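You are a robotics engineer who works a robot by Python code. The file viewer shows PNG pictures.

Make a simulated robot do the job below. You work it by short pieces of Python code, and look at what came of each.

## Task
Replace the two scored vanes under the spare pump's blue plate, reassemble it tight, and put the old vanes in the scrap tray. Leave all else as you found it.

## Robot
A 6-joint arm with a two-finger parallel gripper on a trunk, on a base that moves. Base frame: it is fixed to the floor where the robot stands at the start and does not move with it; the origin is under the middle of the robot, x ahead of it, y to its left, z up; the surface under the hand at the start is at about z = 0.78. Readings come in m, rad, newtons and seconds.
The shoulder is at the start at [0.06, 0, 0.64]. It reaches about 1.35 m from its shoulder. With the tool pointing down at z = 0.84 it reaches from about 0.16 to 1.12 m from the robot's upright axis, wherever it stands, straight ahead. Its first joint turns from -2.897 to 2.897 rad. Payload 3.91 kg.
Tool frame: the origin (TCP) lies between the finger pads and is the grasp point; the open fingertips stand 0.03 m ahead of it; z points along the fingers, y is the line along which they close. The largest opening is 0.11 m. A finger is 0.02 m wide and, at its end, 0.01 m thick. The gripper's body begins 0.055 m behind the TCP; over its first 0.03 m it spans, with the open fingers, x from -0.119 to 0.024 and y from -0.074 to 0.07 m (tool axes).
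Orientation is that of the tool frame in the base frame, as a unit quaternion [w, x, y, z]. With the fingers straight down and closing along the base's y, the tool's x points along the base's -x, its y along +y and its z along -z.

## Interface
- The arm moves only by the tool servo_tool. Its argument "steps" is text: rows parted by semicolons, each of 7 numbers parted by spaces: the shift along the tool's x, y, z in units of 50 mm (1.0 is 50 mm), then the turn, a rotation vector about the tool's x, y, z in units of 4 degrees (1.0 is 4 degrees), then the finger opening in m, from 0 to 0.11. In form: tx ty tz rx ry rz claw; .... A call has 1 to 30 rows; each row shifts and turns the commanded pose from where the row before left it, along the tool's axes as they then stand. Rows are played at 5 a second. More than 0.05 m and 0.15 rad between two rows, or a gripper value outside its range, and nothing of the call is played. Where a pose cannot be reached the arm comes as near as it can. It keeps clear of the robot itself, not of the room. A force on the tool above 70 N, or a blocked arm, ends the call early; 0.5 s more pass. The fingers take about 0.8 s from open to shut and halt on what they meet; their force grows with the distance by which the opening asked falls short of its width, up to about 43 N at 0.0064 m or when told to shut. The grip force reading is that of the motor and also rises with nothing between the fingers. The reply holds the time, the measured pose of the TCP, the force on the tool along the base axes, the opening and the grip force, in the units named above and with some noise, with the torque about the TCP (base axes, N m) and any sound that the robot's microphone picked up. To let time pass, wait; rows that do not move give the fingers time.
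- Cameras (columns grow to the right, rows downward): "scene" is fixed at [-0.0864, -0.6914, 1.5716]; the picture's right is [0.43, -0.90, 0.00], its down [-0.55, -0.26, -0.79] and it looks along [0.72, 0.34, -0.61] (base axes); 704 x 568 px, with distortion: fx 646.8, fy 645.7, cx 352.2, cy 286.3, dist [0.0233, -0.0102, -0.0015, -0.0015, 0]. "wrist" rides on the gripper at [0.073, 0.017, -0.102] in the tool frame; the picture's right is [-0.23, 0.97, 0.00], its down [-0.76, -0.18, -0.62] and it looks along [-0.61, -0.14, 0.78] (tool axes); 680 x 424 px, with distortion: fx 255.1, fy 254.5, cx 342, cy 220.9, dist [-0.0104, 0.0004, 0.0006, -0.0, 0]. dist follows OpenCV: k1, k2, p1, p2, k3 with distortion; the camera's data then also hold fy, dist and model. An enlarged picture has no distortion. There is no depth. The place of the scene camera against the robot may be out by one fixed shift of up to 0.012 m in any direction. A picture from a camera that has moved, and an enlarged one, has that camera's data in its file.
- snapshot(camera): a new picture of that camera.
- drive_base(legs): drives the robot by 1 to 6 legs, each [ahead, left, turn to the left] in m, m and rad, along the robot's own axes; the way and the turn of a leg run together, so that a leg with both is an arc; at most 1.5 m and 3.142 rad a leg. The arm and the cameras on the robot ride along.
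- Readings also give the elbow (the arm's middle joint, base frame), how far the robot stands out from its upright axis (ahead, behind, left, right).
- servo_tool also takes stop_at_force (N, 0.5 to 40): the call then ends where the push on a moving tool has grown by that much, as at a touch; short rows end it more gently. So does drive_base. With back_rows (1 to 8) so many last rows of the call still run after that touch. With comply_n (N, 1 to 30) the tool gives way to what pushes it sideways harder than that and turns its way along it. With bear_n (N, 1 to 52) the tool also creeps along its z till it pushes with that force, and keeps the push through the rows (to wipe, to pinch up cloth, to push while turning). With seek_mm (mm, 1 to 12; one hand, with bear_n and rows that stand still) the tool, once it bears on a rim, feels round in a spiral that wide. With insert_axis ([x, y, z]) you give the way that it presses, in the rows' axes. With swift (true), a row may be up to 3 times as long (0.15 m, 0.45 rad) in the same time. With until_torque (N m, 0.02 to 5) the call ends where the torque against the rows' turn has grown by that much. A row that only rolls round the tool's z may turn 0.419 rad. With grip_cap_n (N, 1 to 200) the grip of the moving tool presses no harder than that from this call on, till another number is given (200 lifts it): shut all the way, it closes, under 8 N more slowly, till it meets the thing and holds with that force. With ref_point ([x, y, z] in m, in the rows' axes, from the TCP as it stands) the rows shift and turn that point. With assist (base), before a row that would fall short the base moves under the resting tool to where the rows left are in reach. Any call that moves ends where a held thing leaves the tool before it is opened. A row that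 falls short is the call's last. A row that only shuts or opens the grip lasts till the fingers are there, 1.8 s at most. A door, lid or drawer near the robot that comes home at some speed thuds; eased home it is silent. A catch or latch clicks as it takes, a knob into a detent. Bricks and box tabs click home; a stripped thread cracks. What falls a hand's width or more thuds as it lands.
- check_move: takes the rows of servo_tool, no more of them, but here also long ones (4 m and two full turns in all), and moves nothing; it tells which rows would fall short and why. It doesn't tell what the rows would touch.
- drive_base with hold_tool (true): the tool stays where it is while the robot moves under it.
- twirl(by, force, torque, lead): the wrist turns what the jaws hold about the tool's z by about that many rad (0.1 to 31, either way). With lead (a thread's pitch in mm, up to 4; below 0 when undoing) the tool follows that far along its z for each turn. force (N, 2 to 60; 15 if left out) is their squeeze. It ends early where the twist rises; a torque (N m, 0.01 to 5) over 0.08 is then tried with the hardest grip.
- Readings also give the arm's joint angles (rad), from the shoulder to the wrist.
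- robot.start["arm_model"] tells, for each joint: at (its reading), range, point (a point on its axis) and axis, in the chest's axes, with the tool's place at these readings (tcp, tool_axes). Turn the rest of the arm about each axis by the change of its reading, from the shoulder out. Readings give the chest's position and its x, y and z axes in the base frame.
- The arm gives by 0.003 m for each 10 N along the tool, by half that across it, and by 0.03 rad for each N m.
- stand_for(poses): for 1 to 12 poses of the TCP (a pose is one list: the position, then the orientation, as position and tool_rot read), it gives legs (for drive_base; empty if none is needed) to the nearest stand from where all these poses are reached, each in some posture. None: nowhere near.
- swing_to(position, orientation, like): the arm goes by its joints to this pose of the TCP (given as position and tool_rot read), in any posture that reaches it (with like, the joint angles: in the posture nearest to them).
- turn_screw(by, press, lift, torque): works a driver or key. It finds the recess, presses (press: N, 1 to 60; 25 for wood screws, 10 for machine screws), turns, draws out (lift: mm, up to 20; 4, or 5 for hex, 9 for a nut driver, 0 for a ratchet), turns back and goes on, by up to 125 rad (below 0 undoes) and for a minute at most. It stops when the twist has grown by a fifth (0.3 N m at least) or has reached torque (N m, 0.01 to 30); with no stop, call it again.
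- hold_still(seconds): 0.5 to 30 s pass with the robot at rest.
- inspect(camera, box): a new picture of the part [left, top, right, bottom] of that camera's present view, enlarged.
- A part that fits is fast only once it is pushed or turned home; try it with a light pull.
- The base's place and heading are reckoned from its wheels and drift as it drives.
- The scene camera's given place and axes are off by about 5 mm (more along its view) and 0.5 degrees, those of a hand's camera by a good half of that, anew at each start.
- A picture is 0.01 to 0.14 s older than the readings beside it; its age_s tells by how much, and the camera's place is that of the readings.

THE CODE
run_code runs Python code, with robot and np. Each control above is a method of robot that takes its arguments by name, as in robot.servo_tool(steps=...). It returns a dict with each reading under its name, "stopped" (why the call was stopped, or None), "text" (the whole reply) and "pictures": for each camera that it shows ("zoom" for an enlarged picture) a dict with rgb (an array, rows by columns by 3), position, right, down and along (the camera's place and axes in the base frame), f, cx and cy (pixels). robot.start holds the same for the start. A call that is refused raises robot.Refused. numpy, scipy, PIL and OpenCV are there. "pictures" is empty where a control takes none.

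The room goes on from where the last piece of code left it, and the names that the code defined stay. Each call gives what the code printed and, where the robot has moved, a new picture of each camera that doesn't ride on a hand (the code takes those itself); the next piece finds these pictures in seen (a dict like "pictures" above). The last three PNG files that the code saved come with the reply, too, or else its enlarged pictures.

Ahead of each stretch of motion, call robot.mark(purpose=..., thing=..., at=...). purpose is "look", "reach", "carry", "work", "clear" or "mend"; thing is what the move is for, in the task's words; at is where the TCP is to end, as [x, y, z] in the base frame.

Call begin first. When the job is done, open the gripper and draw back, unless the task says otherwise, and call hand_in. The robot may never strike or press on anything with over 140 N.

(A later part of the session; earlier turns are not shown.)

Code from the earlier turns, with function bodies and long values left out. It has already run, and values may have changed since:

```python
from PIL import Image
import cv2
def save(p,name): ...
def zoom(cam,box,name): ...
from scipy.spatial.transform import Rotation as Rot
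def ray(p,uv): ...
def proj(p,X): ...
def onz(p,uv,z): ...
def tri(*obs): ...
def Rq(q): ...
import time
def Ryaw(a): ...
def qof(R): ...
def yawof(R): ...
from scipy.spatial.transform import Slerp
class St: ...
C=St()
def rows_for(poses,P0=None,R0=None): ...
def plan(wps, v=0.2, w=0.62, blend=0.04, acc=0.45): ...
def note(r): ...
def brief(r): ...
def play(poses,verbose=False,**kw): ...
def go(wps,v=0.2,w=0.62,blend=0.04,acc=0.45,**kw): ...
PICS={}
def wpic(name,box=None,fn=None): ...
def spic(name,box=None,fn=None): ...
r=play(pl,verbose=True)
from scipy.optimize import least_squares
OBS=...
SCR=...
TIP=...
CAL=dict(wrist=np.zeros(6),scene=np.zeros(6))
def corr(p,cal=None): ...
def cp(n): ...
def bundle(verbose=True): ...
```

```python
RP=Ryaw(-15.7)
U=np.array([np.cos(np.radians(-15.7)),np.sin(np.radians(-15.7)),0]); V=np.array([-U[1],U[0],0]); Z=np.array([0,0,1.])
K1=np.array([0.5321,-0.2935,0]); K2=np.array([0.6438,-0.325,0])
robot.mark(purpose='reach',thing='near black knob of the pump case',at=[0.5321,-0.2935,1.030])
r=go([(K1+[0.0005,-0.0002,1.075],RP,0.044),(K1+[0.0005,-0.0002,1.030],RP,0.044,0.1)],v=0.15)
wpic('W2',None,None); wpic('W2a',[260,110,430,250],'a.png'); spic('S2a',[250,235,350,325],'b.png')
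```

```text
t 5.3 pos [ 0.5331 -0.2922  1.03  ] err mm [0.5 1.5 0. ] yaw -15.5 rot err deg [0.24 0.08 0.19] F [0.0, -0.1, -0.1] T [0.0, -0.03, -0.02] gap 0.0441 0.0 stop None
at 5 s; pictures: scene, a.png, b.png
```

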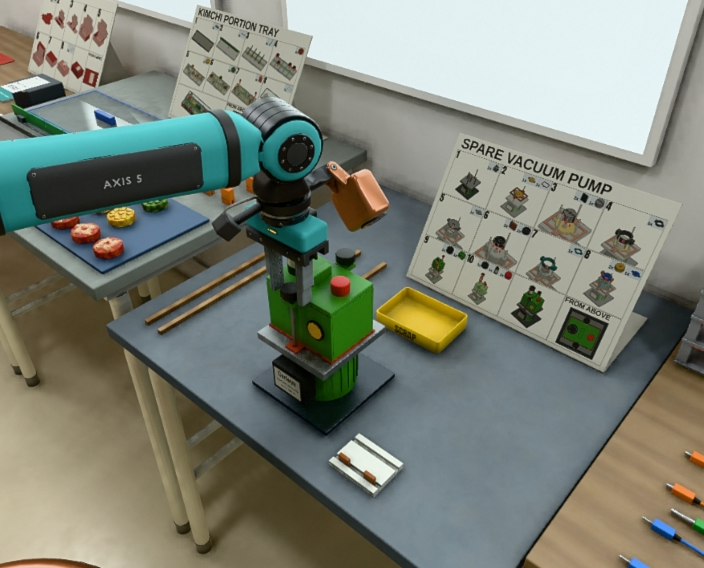

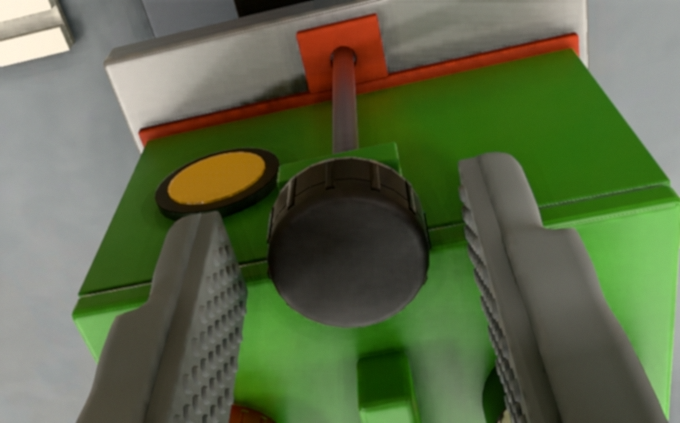

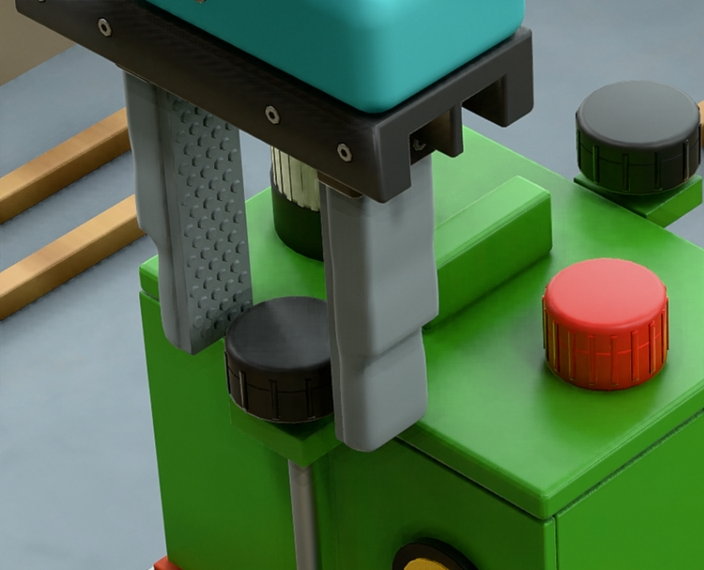

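```python
OBS['knob1'].append(('W2a',348,261)); OBS['tab-'].append(('W2a',297,31)); OBS['tab+'].append(('W2a',376,15)); OBS['fl-'].append(('W2a',104,66)); OBS['c1'].append(('W2a',73,317))
OBS['knob2'].append(('S2a',637,108)); OBS['red'].append(('S2a',605,290))
SCR+= [('S2a',0,345,152),('S2a',1,272,115),('S2a',2,105,27)]
TIP+= [('W2a',1,-1,218,211),('W2a',1,1,459,161),('S2a',1,1,192,355),('S2a',1,-1,336,440)]
PT=bundle()
print(C.Rm.T@(PT['knob1']-C.Pm))
def overlay(n,polys,fn,col=(255,0,255),pts=()):
    p=cp(n); im=np.ascontiguousarray(PICS[n]['rgb']).copy()
    for P in polys:
        q=proj(p,np.array(P)); cv2.polylines(im,[np.round(q*16).astype(np.int32)],True,col,1,cv2.LINE_AA,4)
    for X in pts:
        q=proj(p,X)[0]; cv2.drawMarker(im,(int(round(q[0])),int(round(q[1]))),(0,255,255),cv2.MARKER_CROSS,7,1)
    Image.fromarray(im).save(fn)
def circ(c,r,n=60): 
    a=np.linspace(0,2*np.pi,n,endpoint=False); return np.array(c)+r*np.c_[np.cos(a),np.sin(a),0*a]
k=PT['knob1']
overlay('W2a',[circ(k,0.014),circ(k-0.015*Z,0.015)],'a.png'); overlay('S2a',[circ(k,0.014),circ(k-0.015*Z,0.015)],'b.png')
```

```text
wrist [-1.9177 -1.0256  1.964 ] [ 0.2252 -0.1737 -0.2157] sd [0.3204 0.5949 0.7692] [0.1272 0.0717 0.0513]
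scene [ 3.8498  2.0296 10.7475] [ 0.1507 -0.679   0.3702]
tool [ 22.0545  46.3394  25.392  -63.8429   0.2998   9.3223   1.018   29.8658]
rms 0.6245544262496038 [(('knob2', 'S2a'), array([-0.1,  2.3])), (('c2', 'S0a'), array([0.2, 2.3])), (('tip1-1', 'W2a'), array([2.5, 0.2])), (('tip11', 'W2a'), array([3.2, 0.1]))]
hA [ 0.4169 -0.4752  0.7921] [0.6 0.6 1.3]
hB [ 0.4396 -0.3936  0.7918] [0.7 0.5 1.3]
hC [ 0.4644 -0.4884  0.7918] [0.7 0.7 1.3]
hD [ 0.4875 -0.4073  0.792 ] [0.7 0.6 1.3]
hE [ 0.4815 -0.493   0.792 ] [0.7 0.7 1.3]
hF [ 0.5042 -0.4121  0.7925] [0.8 0.6 1.4]
hG [ 0.4567 -0.3983  0.792 ] [0.7 0.5 1.2]
hH [ 0.472  -0.4903  0.7919] [0.7 0.6 1.3]
knob1 [ 0.5319 -0.293   1.0123] [0.5 0.4 1. ]
red [ 0.5767 -0.3491  1.0116] [0.6 0.4 1. ]
knob2 [ 0.6431 -0.3243  1.0126] [1.  0.5 1.3]
c1 [ 0.5266 -0.3593  0.9925] [0.5 0.5 1. ]
c2 [ 0.5633 -0.2325  0.9894] [0.7 0.6 1.3]
c4 [ 0.6146 -0.3841  0.9926] [0.9 0.5 1.2]
tab- [ 0.5192 -0.3011  0.9017] [0.6 0.5 1.4]
tab+ [ 0.526  -0.2789  0.9007] [0.7 0.5 1.5]
fl- [ 0.5007 -0.3578  0.8974] [0.6 0.6 1.3]
fl+ [ 0.5384 -0.2209  0.8972] [0.7 0.6 1.3]
base+ [ 0.5296 -0.2046  0.7891] [1.  0.8 1.8]
base- [ 0.4835 -0.3665  0.7916] [0.7 0.7 1.4]
st1 [ 0.8624 -0.0218  0.7893] [3.  1.8 2.9]
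st2 [ 0.8544 -0.0591  0.7861] [2.8 1.6 2.8]
st3 [ 0.8468 -0.1683  0.7846] [3.3 1.4 4. ]
[ 0.0008 -0.0012  0.0176]
at 5 s; pictures: a.png, b.png
```

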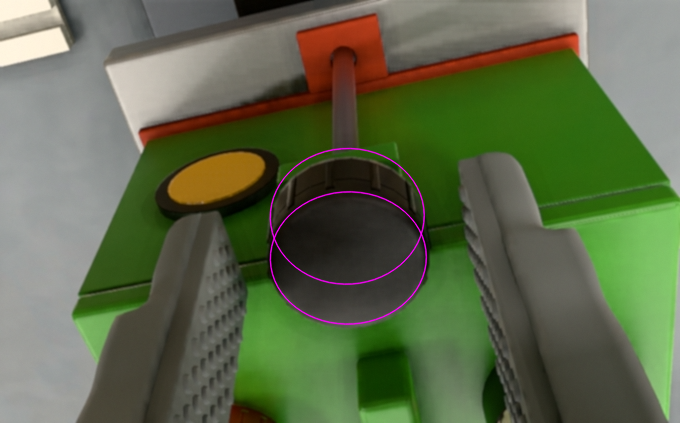

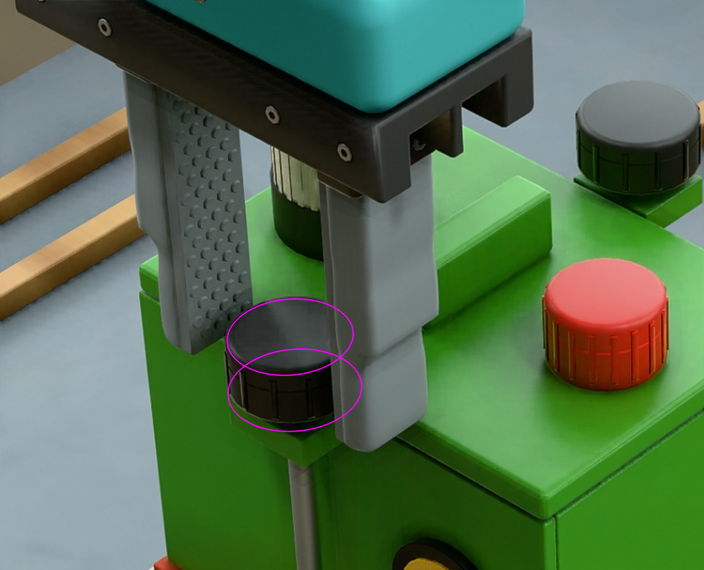

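```python
wpic('W2b',[305,150,395,225],'a.png'); spic('S2b',[270,275,320,320],'b.png'); spic('S2c',[320,238,370,283],'c.png')
```

```text
at 5 s; pictures: a.png, b.png, c.png
```

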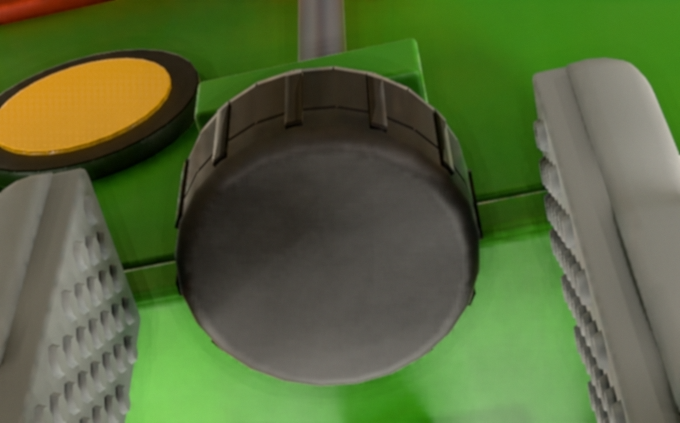

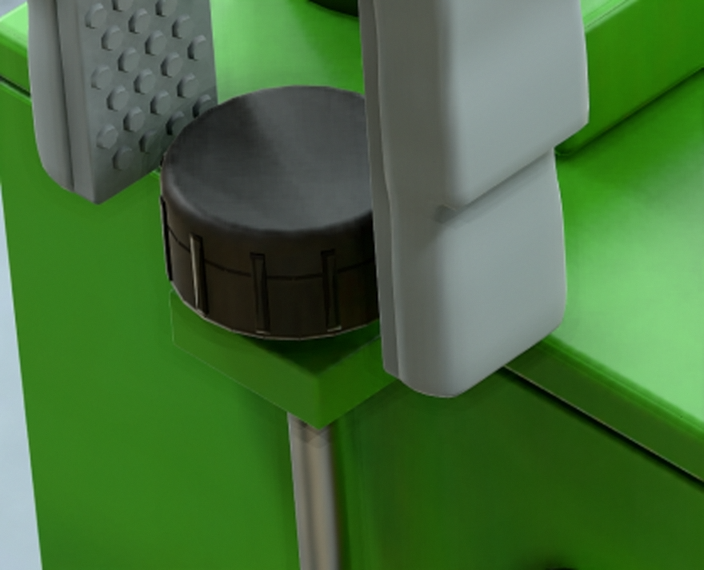

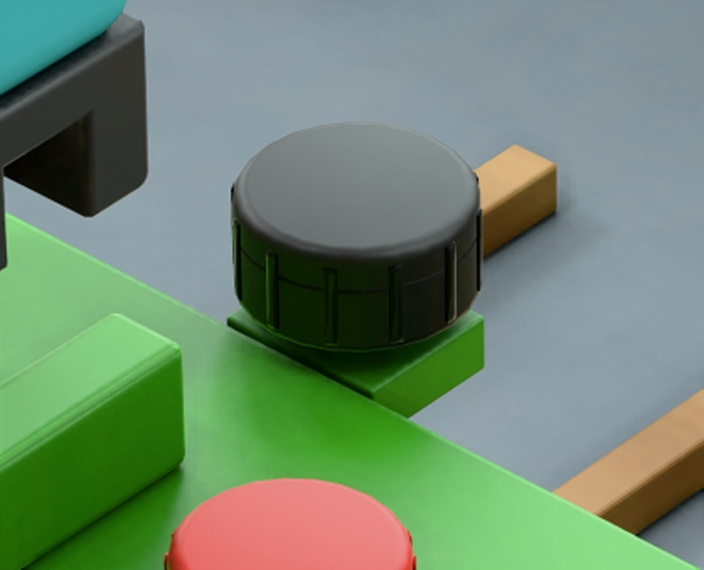

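```python
print('lug top -v',tri((cp('W2b'),(196,118)),(cp('S2b'),(318,374))))
print('lug bot -v',tri((cp('W2b'),(199,82)),(cp('S2b'),(320,429))))
print('lug bot +v',tri((cp('W2b'),(415,39)),(cp('S2b'),(172,343))))
print('lug top +v',tri((cp('W2b'),(421,73)),(cp('S2b'),(170,292))))
print('knob bottom rib',tri((cp('W2b'),(292,76)),(cp('S2b'),(201,311))))
print('handle',tri((cp('W1c'),(397,254)),(cp('S0a'),(385,227))),tri((cp('W1c'),(359,261)),(cp('S0a'),(405,239))),tri((cp('W1c'),(326,124)),(cp('S0a'),(311,302))),tri((cp('W1c'),(372,117)),(cp('S0a'),(288,286))))
print('filter',tri((cp('W0a'),(213,325)),(cp('S0a'),(247,80))))
```

```text
lug top -v (array([ 0.5202, -0.3019,  0.9943]), [0.0, 0.0])
lug bot -v (array([ 0.5198, -0.3017,  0.9867]), [0.0, 0.0])
lug bot +v (array([ 0.5261, -0.279 ,  0.9869]), [0.0003, 0.0003])
lug top +v (array([ 0.5267, -0.2791,  0.9939]), [0.0003, 0.0003])
knob bottom rib (array([ 0.5178, -0.2891,  1.001 ]), [0.0003, 0.0003])
handle (array([ 0.6108, -0.3102,  1.0104]), [0.0001, 0.0001]) (array([ 0.6068, -0.3196,  1.0115]), [0.0003, 0.0003]) (array([ 0.5667, -0.3085,  1.0108]), [0.0006, 0.0006]) (array([ 0.5707, -0.298 ,  1.0107]), [0.0003, 0.0003])
filter (array([ 0.5972, -0.2699,  1.0593]), [0.0029, 0.0029])
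at 5 s; pictures: none, as the robot has not moved
```

```python
def shift_to(target,R=None,g=None,n=1,**kw):
    # small correction, reckoned from the measured pose
    d=np.array(target,float)-C.Pm; Rn=C.R if R is None else R@C.Rm.T@C.R
    sl=Slerp([0,1],Rot.from_matrix([C.R,Rn])); g1=C.g if g is None else g
    return play([(C.P+d*(i+1)/n,sl((i+1)/n).as_matrix(),C.g+(g1-C.g)*(i+1)/n) for i in range(n)],**kw)
K1=np.array([0.5319,-0.293,0])
r=shift_to(K1+1.029*Z,g=0.036,n=2)
robot.mark(purpose='work',thing='near black knob of the pump case',at=[0.5319,-0.293,1.033])
r=robot.twirl(by=-12.5,force=30,lead=-1.0); note(r); print(r['text'])
wpic('W3a',[260,110,430,250],'a.png'); spic('S3a',[250,235,350,325],'b.png')
```

```text
t 6.4 pos [ 0.5318 -0.2923  1.0288] err mm [ 0.4  2.2 -0.2] yaw -15.5 rot err deg [-0.11  0.02  0.19] F [-0.1, -0.4, 0.7] T [0.02, -0.03, -0.05] gap 0.0362 0.2 stop None
time: 66.8
position: [0.5311, -0.2932, 1.0317]
tool_rot: [0.0, 0.169, 0.986, 0.002]
force: [0.0, 0.7, -0.2]
mean force: [0.22, 0.37, 0.28]
torque: [0.0, 0.0, -0.01]
finger_gap: 0.0453
finger_force: 0.0
joint angles: [0.559, -0.072, 0.0, 1.719, 0.005, 1.494, -0.223]
elbow: [0.0639, -0.0015, 1.237]
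robot x, y, heading: [-0.0008, 0.0006, -0.002]
stands out: [0.65, 0.305, 0.305, 0.417]
chest position: [0.0611, -0.0011, 0.6393]
chest axes: [[1.0, 0.0, -0.0024], [0.0, 1.0, 0.0009], [0.0024, -0.0009, 1.0]]
fingers rolled: -12.497
strokes: 6
at 67 s; pictures: scene, a.png, b.png
```

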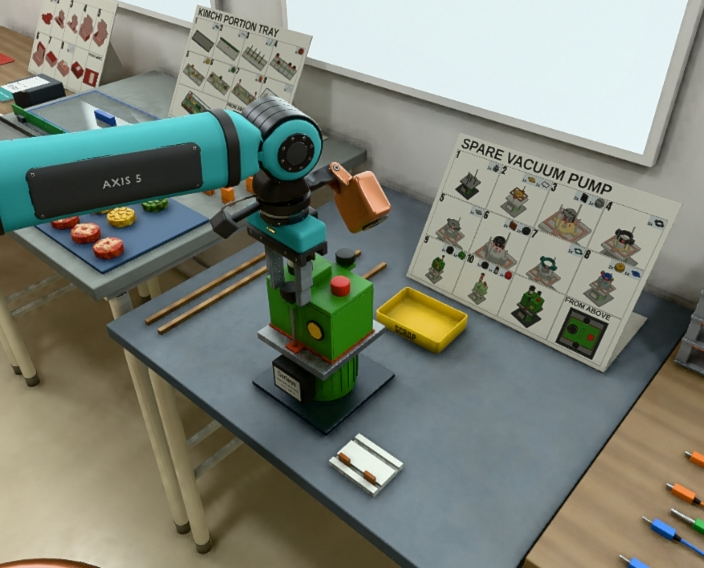

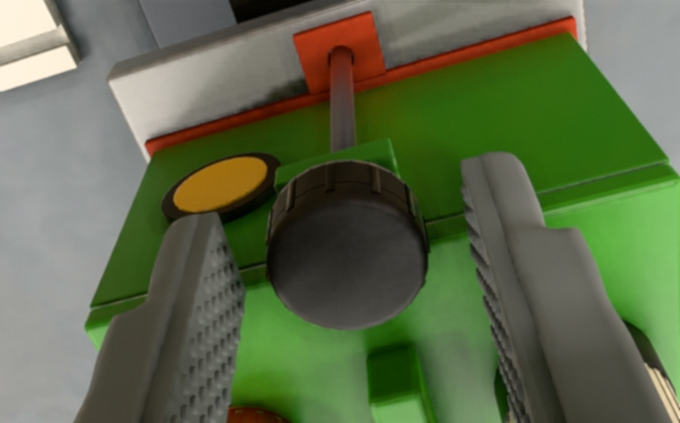

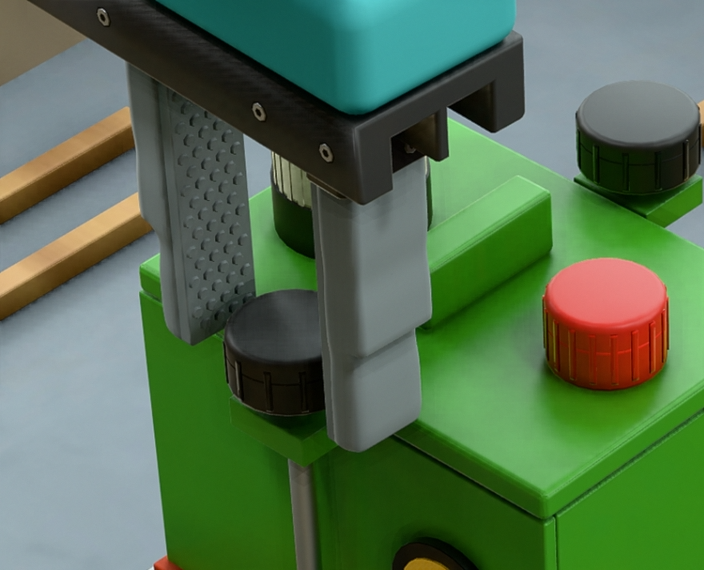

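```python
t0=time.time()
r=robot.twirl(by=-31,force=20,lead=-1.0); note(r); print(r['text'], time.time()-t0)
wpic('W4a',[260,110,430,250],'a.png'); spic('S4a',[250,235,350,325],'b.png')
```

```text
time: 128.9
position: [0.5315, -0.2941, 1.04]
tool_rot: [-0.001, 0.87, -0.493, 0.001]
force: [0.1, 0.1, 0.1]
torque: [0.04, 0.0, -0.01]
finger_gap: 0.0295
finger_force: 20.7
joint angles: [0.559, -0.073, 0.0, 1.707, 0.002, 1.504, -2.669]
elbow: [0.0639, -0.0015, 1.237]
robot x, y, heading: [-0.0008, 0.0006, -0.002]
stands out: [0.592, 0.305, 0.305, 0.39]
chest position: [0.0611, -0.0011, 0.6393]
chest axes: [[1.0, 0.0, -0.0024], [0.0, 1.0, 0.0009], [0.0024, -0.0009, 1.0]]
fingers rolled: -15.01
strokes: 6
stopped: it has come off its thread and is still held 106.86246252059937
at 129 s; pictures: scene, a.png, b.png
```

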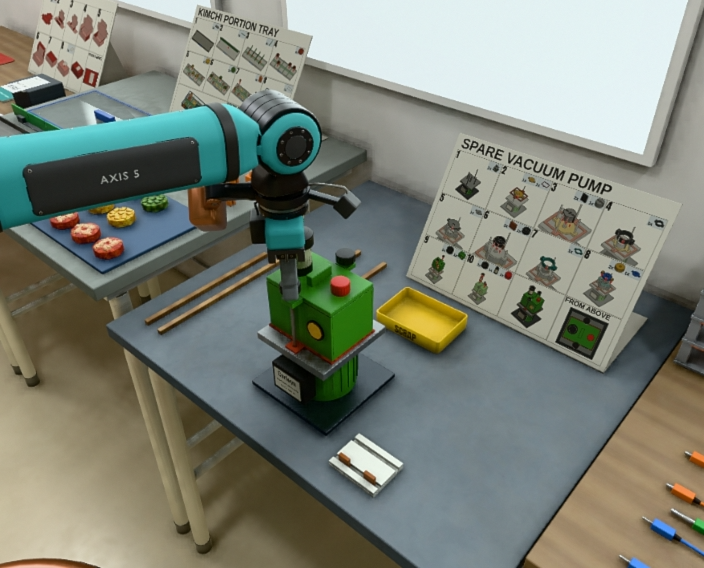

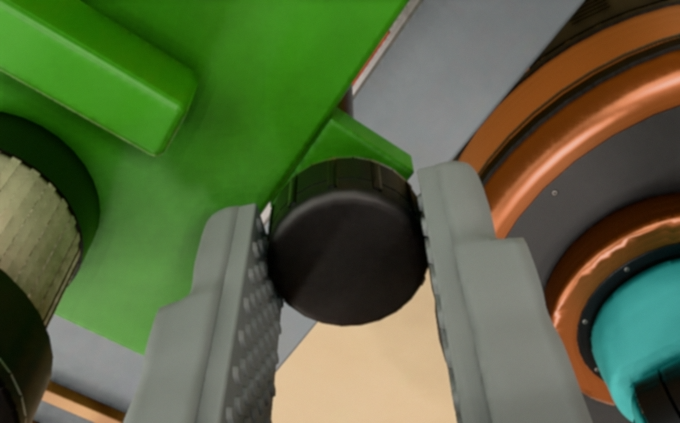

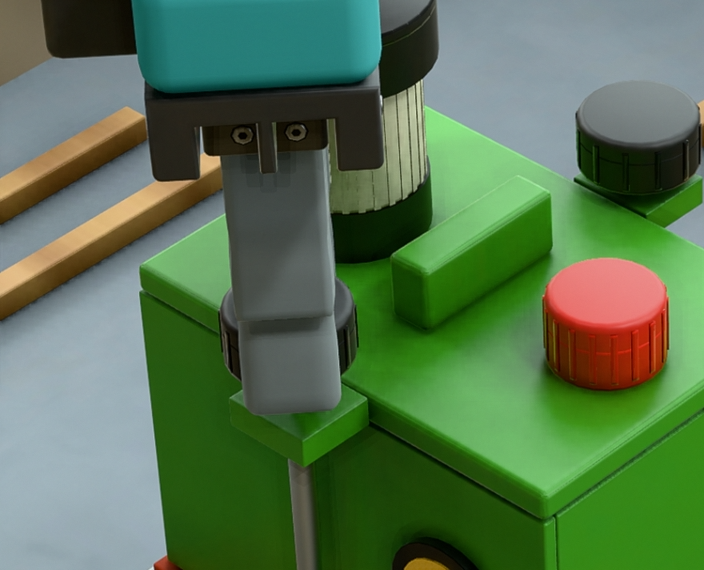

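```python
O=np.array([0.5875,-0.3087,0.0])
def uvz(u,v,z): return O+u*U+v*V+z*Z
def touv(X): d=np.array(X)-O; return np.array([d@U,d@V,d[2]])
def sync(): C.P=C.Pm.copy(); C.R=C.Rm.copy()
_plan=plan
def plan(wps,v=0.2,w=0.62,blend=0.04,acc=0.45):
    pl=_plan(wps,v,w,blend,acc); out=[]; g=C.g
    keys=[C.g]+[wp[2] for wp in wps if len(wp)>2 and wp[2] is not None]
    for p,R,gg in pl:   # change the opening only in steps of some size
        near=min(keys,key=lambda k:abs(k-gg))
        if abs(near-gg)<0.004: gg=near
        if abs(gg-g)>=0.0045 or (gg in keys and gg!=g): g=gg
        out.append((p,R,g))
    return out
def go(wps,v=0.2,w=0.62,blend=0.04,acc=0.45,**kw):
    sync(); return play(plan(wps,v,w,blend,acc),**kw)
def touch(dz,f=3,step=0.002,**kw):
    sync(); n=int(np.ceil(dz/step))
    return play([(C.P-Z*dz*(i+1)/n,C.R,C.g) for i in range(n)],stop_at_force=f,**kw)
def grip(g,**kw):
    sync(); return play([(C.P,C.R,g)],**kw)
C.g=0.0; sync(); KN1_off=C.Pm.copy()
KP1=uvz(-0.07,0.18,0)
robot.mark(purpose='carry',thing='near black knob of the pump case',at=list(KP1+0.816*Z))
r=go([(C.Pm*[1,1,0]+1.072*Z,C.Rm,0.0,0.08),(uvz(-0.085,0.10,1.07),Ryaw(75),0.0),(KP1+0.98*Z,Ryaw(30),0.0),(KP1+0.86*Z,RP,0.0),(KP1+0.826*Z,RP,0.0,0.1)],blend=0.03,w=0.7,grip_cap_n=20)
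wpic('W5a',[260,110,430,250],'a.png'); spic('S5a',[160,290,240,360],'b.png')
```

```text
t 134.9 pos [ 0.5693 -0.1165  0.8268] err mm [ 0.5 -0.   0.8] yaw -15.7 rot err deg [ 0.03  0.23 -0.04] F [0.0, -0.8, -0.6] T [0.0, 0.0, -0.02] gap 0.0295 21.6 stop None
at 135 s; pictures: scene, a.png, b.png
```

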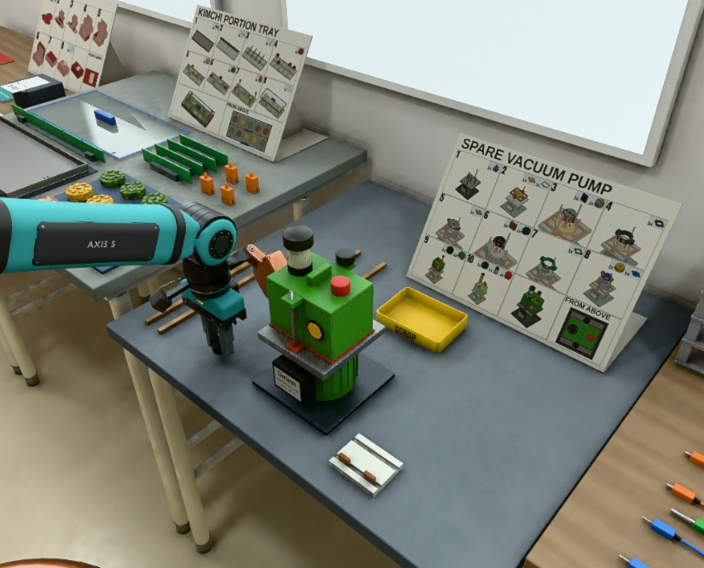

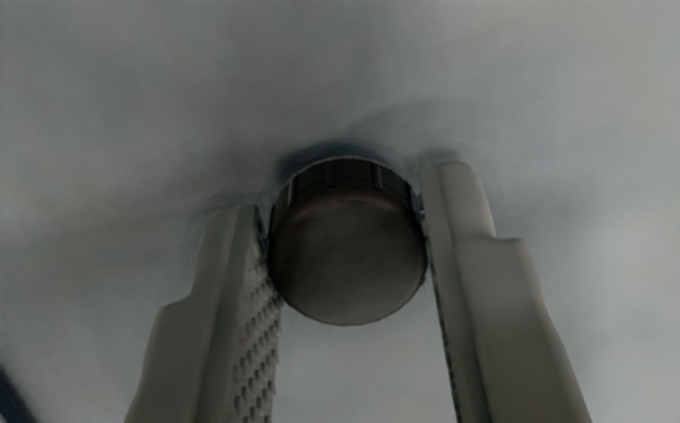

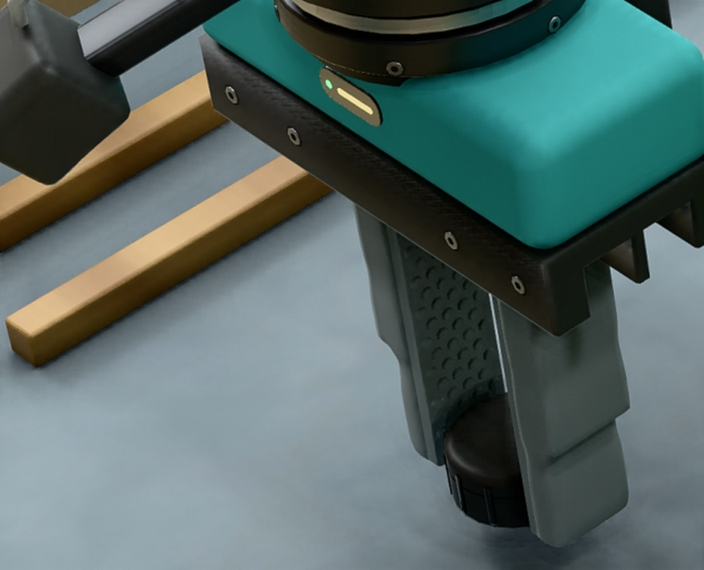

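```python
SCR+=[('S5a',0,518,284),('S5a',1,451,241),('S5a',2,294,136),('S5a',3,232,95)]
r=touch(0.018,f=2.5,step=0.002); print(r['text'])
spic('S6a',[270,270,320,320],'a.png'); spic('S6b',[195,325,245,365],'b.png')
```

```text
t 136.8 pos [ 0.5696 -0.1149  0.8164] err mm [0.3 1.6 7.6] yaw -15.7 rot err deg [0. 0. 0.] F [0.2, 0.2, 1.2] T [-0.02, 0.0, 0.0] gap 0.0295 20.5 stop stopped in row 7: the force on the tool changed by as much as was asked; the commanded pose now lies on the row's line, as far along as the tool got
time: 136.8
position: [0.5696, -0.1149, 0.8164]
tool_rot: [-0.002, 0.137, 0.991, 0.0]
force: [0.2, 0.2, 1.2]
torque: [-0.02, 0.0, 0.0]
finger_gap: 0.0295
finger_force: 20.5
joint angles: [0.225, -0.056, 0.0, 2.105, -0.002, 1.094, 0.052]
elbow: [0.0717, -0.0033, 1.2357]
joints allow a turn about the tool's z of: [2.967, -2.967]
robot x, y, heading: [-0.0008, 0.0006, -0.002]
stands out: [0.689, 0.305, 0.305, 0.305]
chest position: [0.0613, -0.0007, 0.6393]
chest axes: [[1.0, 0.0, -0.0026], [0.0, 1.0, 0.0004], [0.0026, -0.0004, 1.0]]
stopped in row 7: the force on the tool changed by as much as was asked; the commanded pose now lies on the row's line, as far along as the tool got
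time: 136.8
position: [0.5696, -0.1149, 0.8164]
tool_rot: [-0.002, 0.137, 0.991, 0.0]
force: [0.2, 0.2, 1.2]
torque: [-0.02, 0.0, 0.0]
finger_gap: 0.0295
finger_force: 20.5
joint angles: [0.225, -0.056, 0.0, 2.105, -0.002, 1.094, 0.052]
elbow: [0.0717, -0.0033, 1.2357]
joints allow a turn about the tool's z of: [2.967, -2.967]
robot x, y, heading: [-0.0008, 0.0006, -0.002]
stands out: [0.689, 0.305, 0.305, 0.305]
chest position: [0.0613, -0.0007, 0.6393]
chest axes: [[1.0, 0.0, -0.0026], [0.0, 1.0, 0.0004], [0.0026, -0.0004, 1.0]]
stopped in row 7: the force on the tool changed by as much as was asked; the commanded pose now lies on the row's line, as far along as the tool got
at 137 s; pictures: scene, a.png, b.png
```

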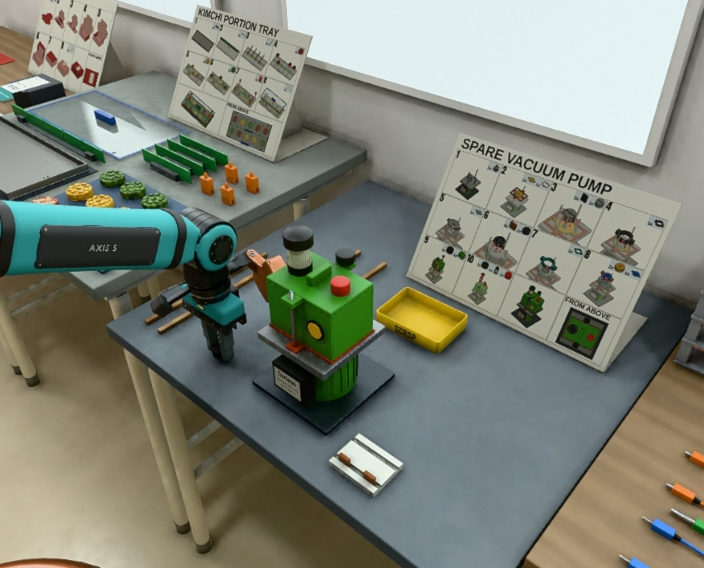

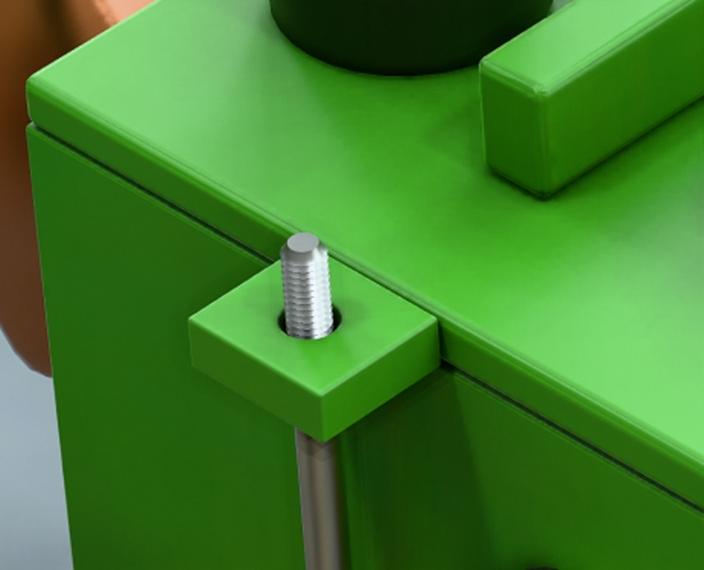

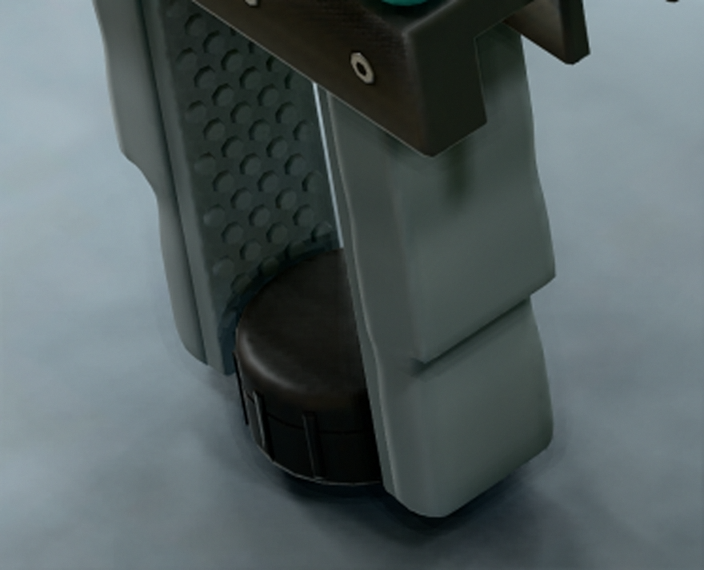

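```python
KP1_set=C.Pm.copy(); KP1_R=C.Rm.copy(); wpic('W6a',[260,110,430,250])
robot.mark(purpose='clear',thing='near black knob of the pump case',at=list(KP1_set+0.05*Z))
r=grip(0.044)
wpic('W7a',[260,110,430,250],'c.png')
K2=np.array([0.6431,-0.3243,0])
robot.mark(purpose='reach',thing='far black knob of the pump case',at=list(K2+1.029*Z))
r=go([(KP1_set+0.06*Z,RP,0.044),(uvz(0.03,0.175,1.02),RP,0.044),(uvz(0.06,0.08,1.085),RP,0.044),(K2+1.085*Z,RP,0.044),(K2+1.06*Z,RP,0.044)],blend=0.04)
wpic('W8',None); wpic('W8a',[260,90,430,250],'a.png'); spic('S8a',[290,195,390,285],'b.png')
```

```text
t 137.3 pos [ 0.5698 -0.1159  0.8171] err mm [ 0.2 -1.   0.7] yaw -15.9 rot err deg [-0.08  0.24 -0.13] F [-0.3, -0.2, 0.1] T [-0.03, -0.01, -0.01] gap 0.0443 0.0 stop None
t 141.2 pos [ 0.6416 -0.3248  1.0588] err mm [-1.5 -0.5 -1.2] yaw -15.7 rot err deg [-0.13 -0.1  -0.04] F [0.8, 0.4, -0.6] T [0.01, -0.03, 0.0] gap 0.0443 0.1 stop None
at 141 s; pictures: scene, c.png, a.png, b.png
```

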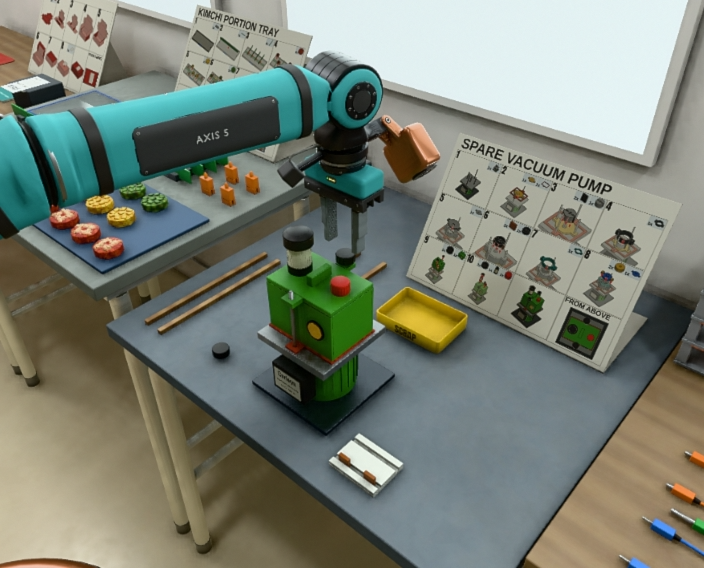

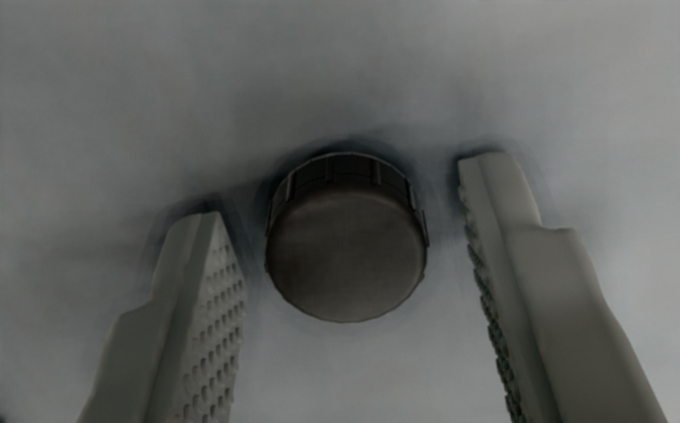

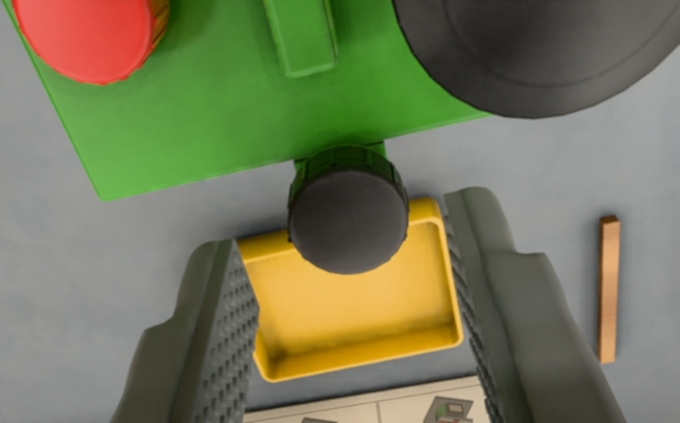

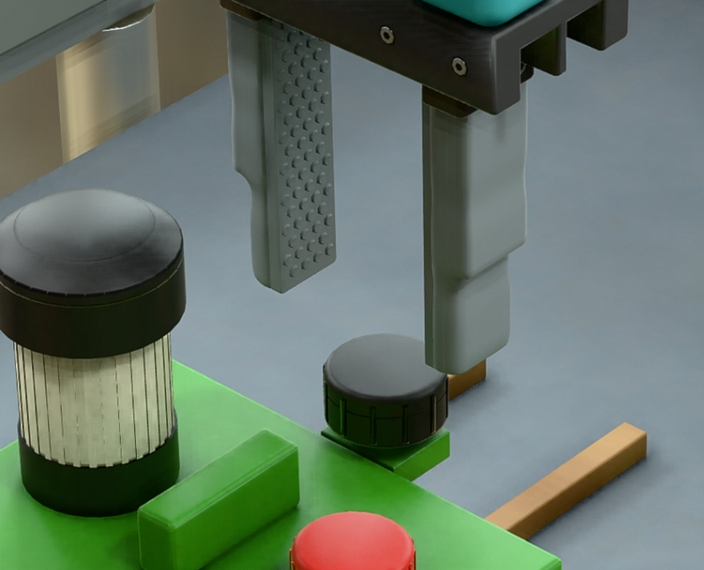

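```python
ref=cv2.cvtColor(PICS['W8a']['rgb'],cv2.COLOR_RGB2GRAY).astype(np.float32)[:170]
for i in range(4):
    r=robot.hold_still(seconds=0.5); note(r)
    p=wpic('tmp',[260,90,430,250]); g=cv2.cvtColor(p['rgb'],cv2.COLOR_RGB2GRAY).astype(np.float32)[:170]
    print(r['position'],r['tool_rot'],r['joint angles'],p['position'],p['along'],np.round(cv2.phaseCorrelate(ref,g)[0],2))
```

```text
[0.6416, -0.3247, 1.0589] [0.001, 0.137, 0.991, -0.001] [0.51, 0.113, 0.0, 1.463, 0.0, 1.557, -0.234] [ 0.5742 -0.2875  1.1594] [ 0.5487 -0.3034 -0.7791] [-0.77  0.26]
[0.6417, -0.3247, 1.0589] [0.001, 0.137, 0.991, -0.001] [0.51, 0.113, 0.0, 1.463, 0.0, 1.557, -0.234] [ 0.5742 -0.2876  1.1594] [ 0.5487 -0.3033 -0.7791] [-0.76  0.07]
[0.6417, -0.3247, 1.0589] [0.001, 0.137, 0.991, -0.001] [0.51, 0.113, 0.0, 1.463, 0.0, 1.557, -0.234] [ 0.5742 -0.2876  1.1594] [ 0.5487 -0.3033 -0.7791] [-0.72  0.08]
[0.6417, -0.3247, 1.0588] [0.001, 0.137, 0.991, -0.001] [0.51, 0.113, 0.0, 1.463, 0.0, 1.557, -0.234] [ 0.5742 -0.2876  1.1594] [ 0.5487 -0.3033 -0.7791] [-0.76  0.08]
at 143 s; pictures: scene, 073_zoom.png, 075_zoom.png, 077_zoom.png
```

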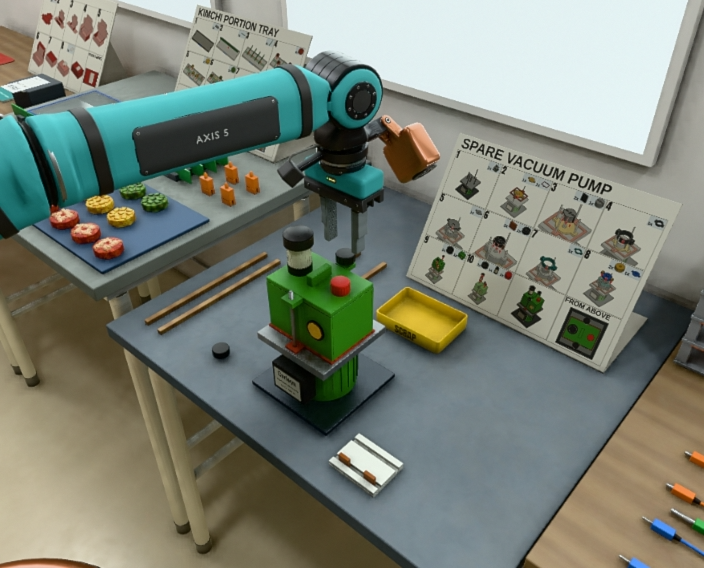

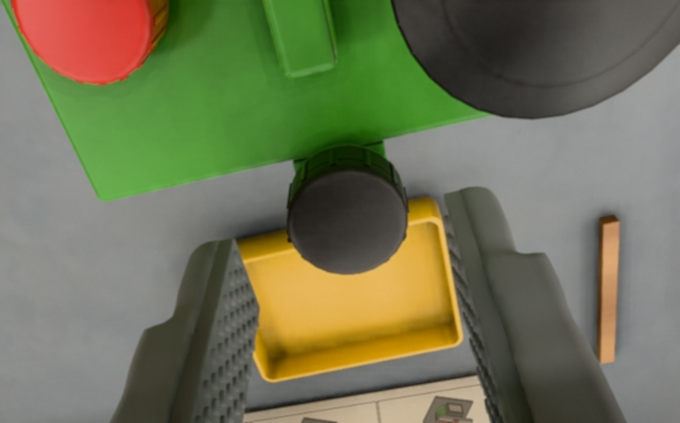

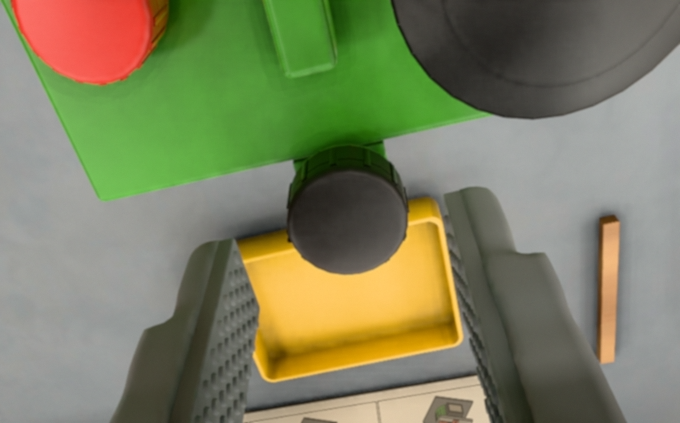

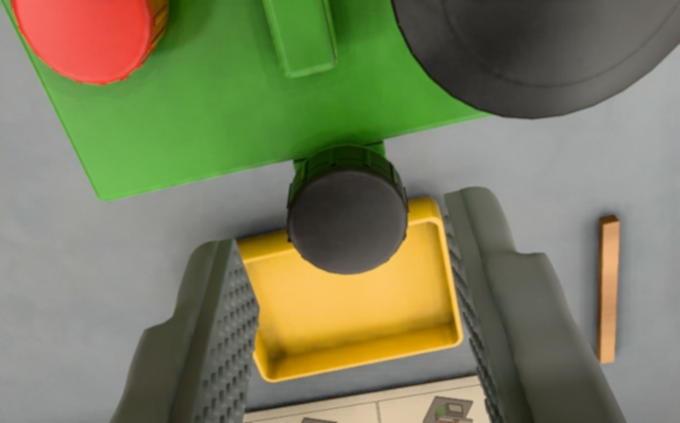

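```python
OBS['knob2'].append(('W8a',348,221)); OBS['c4'].append(('W8a',102,200)); OBS['st3'].append(('W8a',610,221))
OBS['hd+']=[('W1c',397,254),('S0a',385,227),('W8a',337,67),('S8a',266,429)]
OBS['hd-']=[('W1c',359,261),('S0a',405,239),('W8a',286,79),('S8a',298,447)]
OBS['st4']=[('W8a',608,361),('S0b',596,182)]
SCR+=[('S8a',0,459,67),('S8a',1,387,35)]
TIP+=[('S8a',1,1,283,294),('S8a',-1,1,336,261),('S8a',1,-1,425,365)]
PT=bundle()
def fit_circle(obs,x0,fixz=None,fixr=None):
    # obs: {pic:[(u,v),...]} rim points of one level circle
    def f(x):
        z=x[2] if fixz is None else fixz; rr=x[3] if fixr is None else fixr
        return np.r_[[np.linalg.norm(onz(cp(n),uv,z)[:2]-x[:2])-rr for n in obs for uv in obs[n]],1e-3*(x[2:]-np.array(x0[2:]))]
    s=least_squares(f,x0,x_scale=0.001); return s.x,np.round(s.fun*1e3,2)
overlay('W8a',[circ(PT['knob2'],0.014),circ(uvz(0,0.043,1.052),0.022)],'a.png'); overlay('S8a',[circ(PT['knob2'],0.014),circ(uvz(0,0.043,1.052),0.022),circ(uvz(0,0.043,1.037),0.022),circ(uvz(0,0.043,0.9925),0.018)],'b.png')
```

```text
wrist [-1.9729 -1.3386  2.1029] [ 0.1169 -0.1789 -0.1857] sd [0.3077 0.5241 0.7289] [0.0658 0.0599 0.0424]
scene [0.1305 3.5752 8.4654] [ 0.2452 -0.4233  0.3053]
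tool [ 22.702   46.0047  25.2367 -63.9803   0.4108   9.3829   0.9193  29.8548]
rms 3.039646840771101 [(('knob2', 'S2a'), array([-0.6,  3.1])), (('c2', 'S0a'), array([0.2, 2.3])), (('st3', 'W0a'), array([-0. , -3.9])), (('st3', 'W1a'), array([-44.9,   0. ])), (('st4', 'W8a'), array([ 0.1, -2.6])), (('st4', 'S0b'), array([  2.5, -12.6])), (('tip1-1', 'W2a'), array([2.7, 0.1])), (('tip11', 'W2a'), array([3.2, 0. ]))]
hA [ 0.4173 -0.4758  0.7911] [0.5 0.5 1.1]
hB [ 0.4401 -0.3941  0.7908] [0.6 0.4 1.1]
hC [ 0.4648 -0.4891  0.7908] [0.6 0.5 1.2]
hD [ 0.488  -0.4079  0.7911] [0.6 0.5 1.1]
hE [ 0.482  -0.4938  0.791 ] [0.6 0.5 1.1]
hF [ 0.5048 -0.4127  0.7915] [0.7 0.5 1.3]
hG [ 0.4572 -0.3988  0.791 ] [0.5 0.4 1.1]
hH [ 0.4725 -0.4911  0.7909] [0.6 0.5 1.1]
knob1 [ 0.5321 -0.2932  1.012 ] [0.5 0.4 1. ]
red [ 0.5769 -0.3493  1.0114] [0.6 0.4 0.9]
knob2 [ 0.6434 -0.3246  1.0123] [0.7 0.4 1.1]
c1 [ 0.5268 -0.3595  0.9922] [0.5 0.4 1. ]
c2 [ 0.5636 -0.2327  0.9892] [0.7 0.6 1.3]
c4 [ 0.6152 -0.3843  0.9921] [0.6 0.5 1. ]
tab- [ 0.5195 -0.3013  0.9011] [0.6 0.5 1.4]
tab+ [ 0.5264 -0.2792  0.9002] [0.6 0.4 1.5]
fl- [ 0.5011 -0.3582  0.8968] [0.5 0.6 1.3]
fl+ [ 0.5389 -0.2211  0.8967] [0.6 0.5 1.2]
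base+ [ 0.5303 -0.205   0.7884] [0.8 0.7 1.7]
base- [ 0.4841 -0.367   0.7907] [0.6 0.7 1.3]
st1 [ 0.8641 -0.0223  0.7888] [3.  1.7 2.9]
st2 [ 0.8564 -0.0596  0.7855] [2.6 1.5 2.7]
st3 [ 0.924  -0.2161  0.6485] [4.4 1.9 6.7]
hd+ [ 0.6106 -0.31    1.0106] [0.6 0.4 1. ]
hd- [ 0.6073 -0.32    1.011 ] [0.5 0.3 1. ]
st4 [ 0.8056 -0.2742  0.9192] [13.6  2.  15.7]
at 143 s; pictures: a.png, b.png
```

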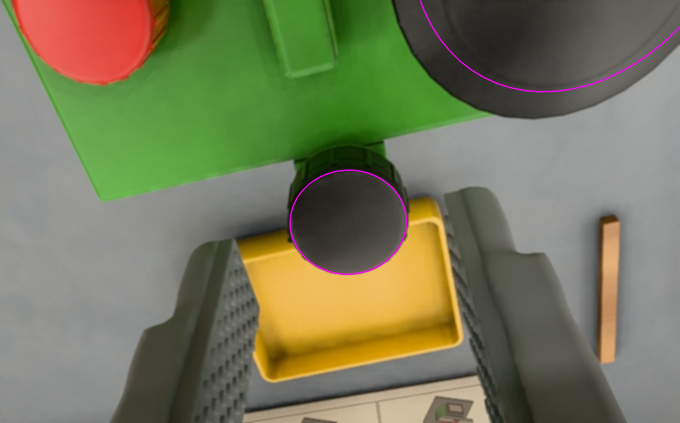

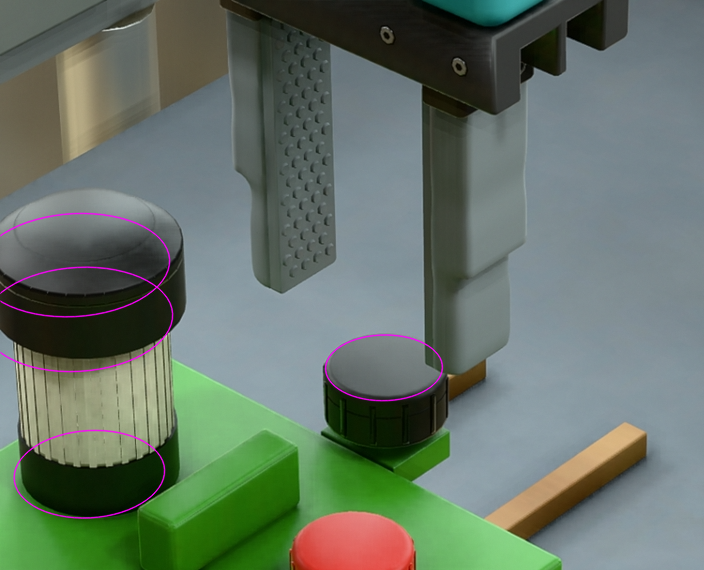

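```python
OBS['st3']=OBS['st3'][:2]; del OBS['st4']; PT=bundle(False); print(PT['knob1'],PT['knob2'])
def blendsync(k=0.5):
    C.P=C.P+k*(C.Pm-C.P); C.R=Rot.from_rotvec(k*Rot.from_matrix(C.Rm@C.R.T).as_rotvec()).as_matrix()@C.R
def go(wps,v=0.2,w=0.62,blend=0.04,acc=0.45,k=0.5,**kw):
    blendsync(k); return play(plan(wps,v,w,blend,acc),**kw)
def touch(dz,f=3,step=0.002,**kw):
    n=int(np.ceil(dz/step))
    return play([(C.P-Z*dz*(i+1)/n,C.R,C.g) for i in range(n)],stop_at_force=f,**kw)
def grip(g,**kw): return play([(C.P,C.R,g)],**kw)
K2=PT['knob2']*[1,1,0]
r=go([(K2+1.045*Z,RP,0.044),(K2+1.029*Z,RP,0.038)],v=0.08,k=0.7)
wpic('W9a',[260,110,430,250],'a.png')
print(C.Rm.T@(PT['knob2']-C.Pm))
```

```text
wrist [-1.982  -1.3617  2.0531] [ 0.1045 -0.1791 -0.182 ] sd [0.306  0.5234 0.7284] [0.066  0.0597 0.0422]
scene [0.3788 3.4234 8.5835] [ 0.2366 -0.4393  0.3018]
tool [ 22.7173  46.0189  25.2439 -63.9888   0.3967   9.3817   0.9283  29.8609]
rms 0.6555798160398058 [(('knob2', 'S2a'), array([-0.5,  3. ])), (('c2', 'S0a'), array([0.2, 2.2])), (('tip1-1', 'W2a'), array([2.7, 0.1])), (('tip11', 'W2a'), array([3.2, 0. ]))]
[ 0.5321 -0.2932  1.0121] [ 0.6434 -0.3246  1.0123]
t 144.3 pos [ 0.6434 -0.3239  1.03  ] err mm [-0.   0.7  1. ] yaw -15.4 rot err deg [ 0.08 -0.24  0.3 ] F [-0.3, 1.3, -0.2] T [-0.01, 0.01, -0.01] gap 0.0373 0.0 stop None
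[-0.0001 -0.0007  0.0177]
at 144 s; pictures: scene, a.png
```

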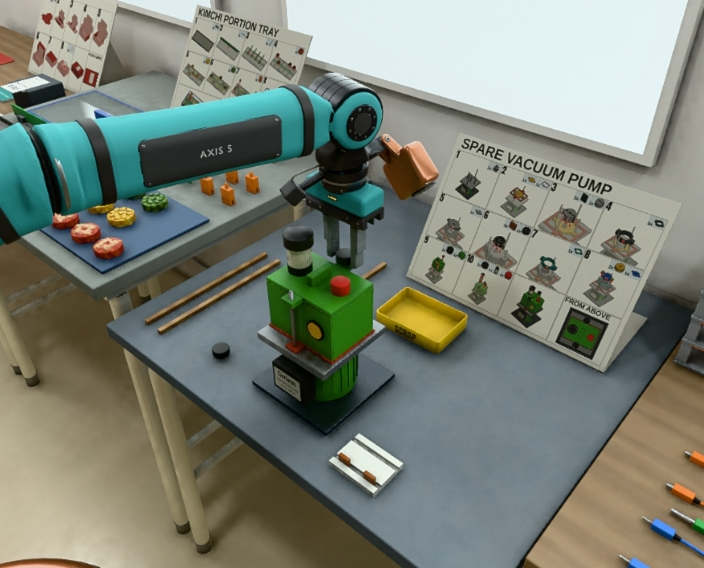

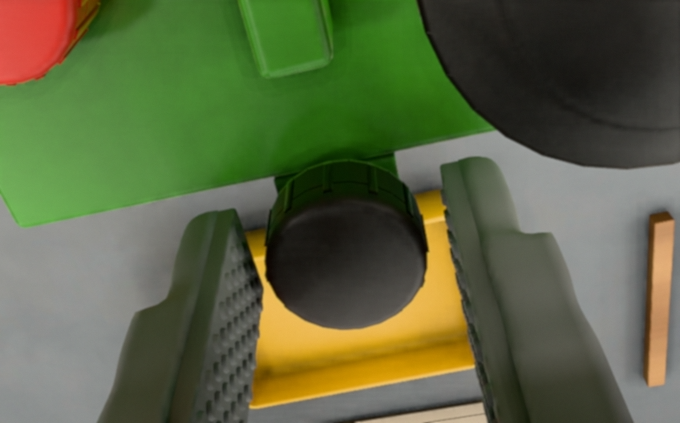

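```python
robot.mark(purpose='work',thing='far black knob of the pump case',at=list(K2+1.04*Z))
r=robot.twirl(by=-31,force=30,lead=-1.0); note(r); sync(); print(r['text'])
wpic('W10a',[260,110,430,250],'a.png'); spic('S10a',[290,195,390,285],'b.png')
```

```text
time: 206.6
position: [0.6438, -0.3253, 1.031]
tool_rot: [-0.002, 0.843, -0.538, -0.002]
force: [1.3, -1.0, -0.1]
mean force: [0.04, 0.26, 0.57]
torque: [-0.01, 0.01, 0.0]
finger_gap: 0.0454
finger_force: 0.0
joint angles: [0.511, 0.117, 0.0, 1.508, 0.003, 1.513, -2.517]
elbow: [0.163, -0.0571, 1.2213]
robot x, y, heading: [-0.0008, 0.0006, -0.002]
stands out: [0.705, 0.305, 0.305, 0.424]
chest position: [0.0609, -0.0004, 0.6394]
chest axes: [[1.0, 0.0, -0.0033], [0.0, 1.0, 0.0013], [0.0033, -0.0013, 1.0]]
fingers rolled: -14.835
strokes: 6
at 207 s; pictures: scene, a.png, b.png
```

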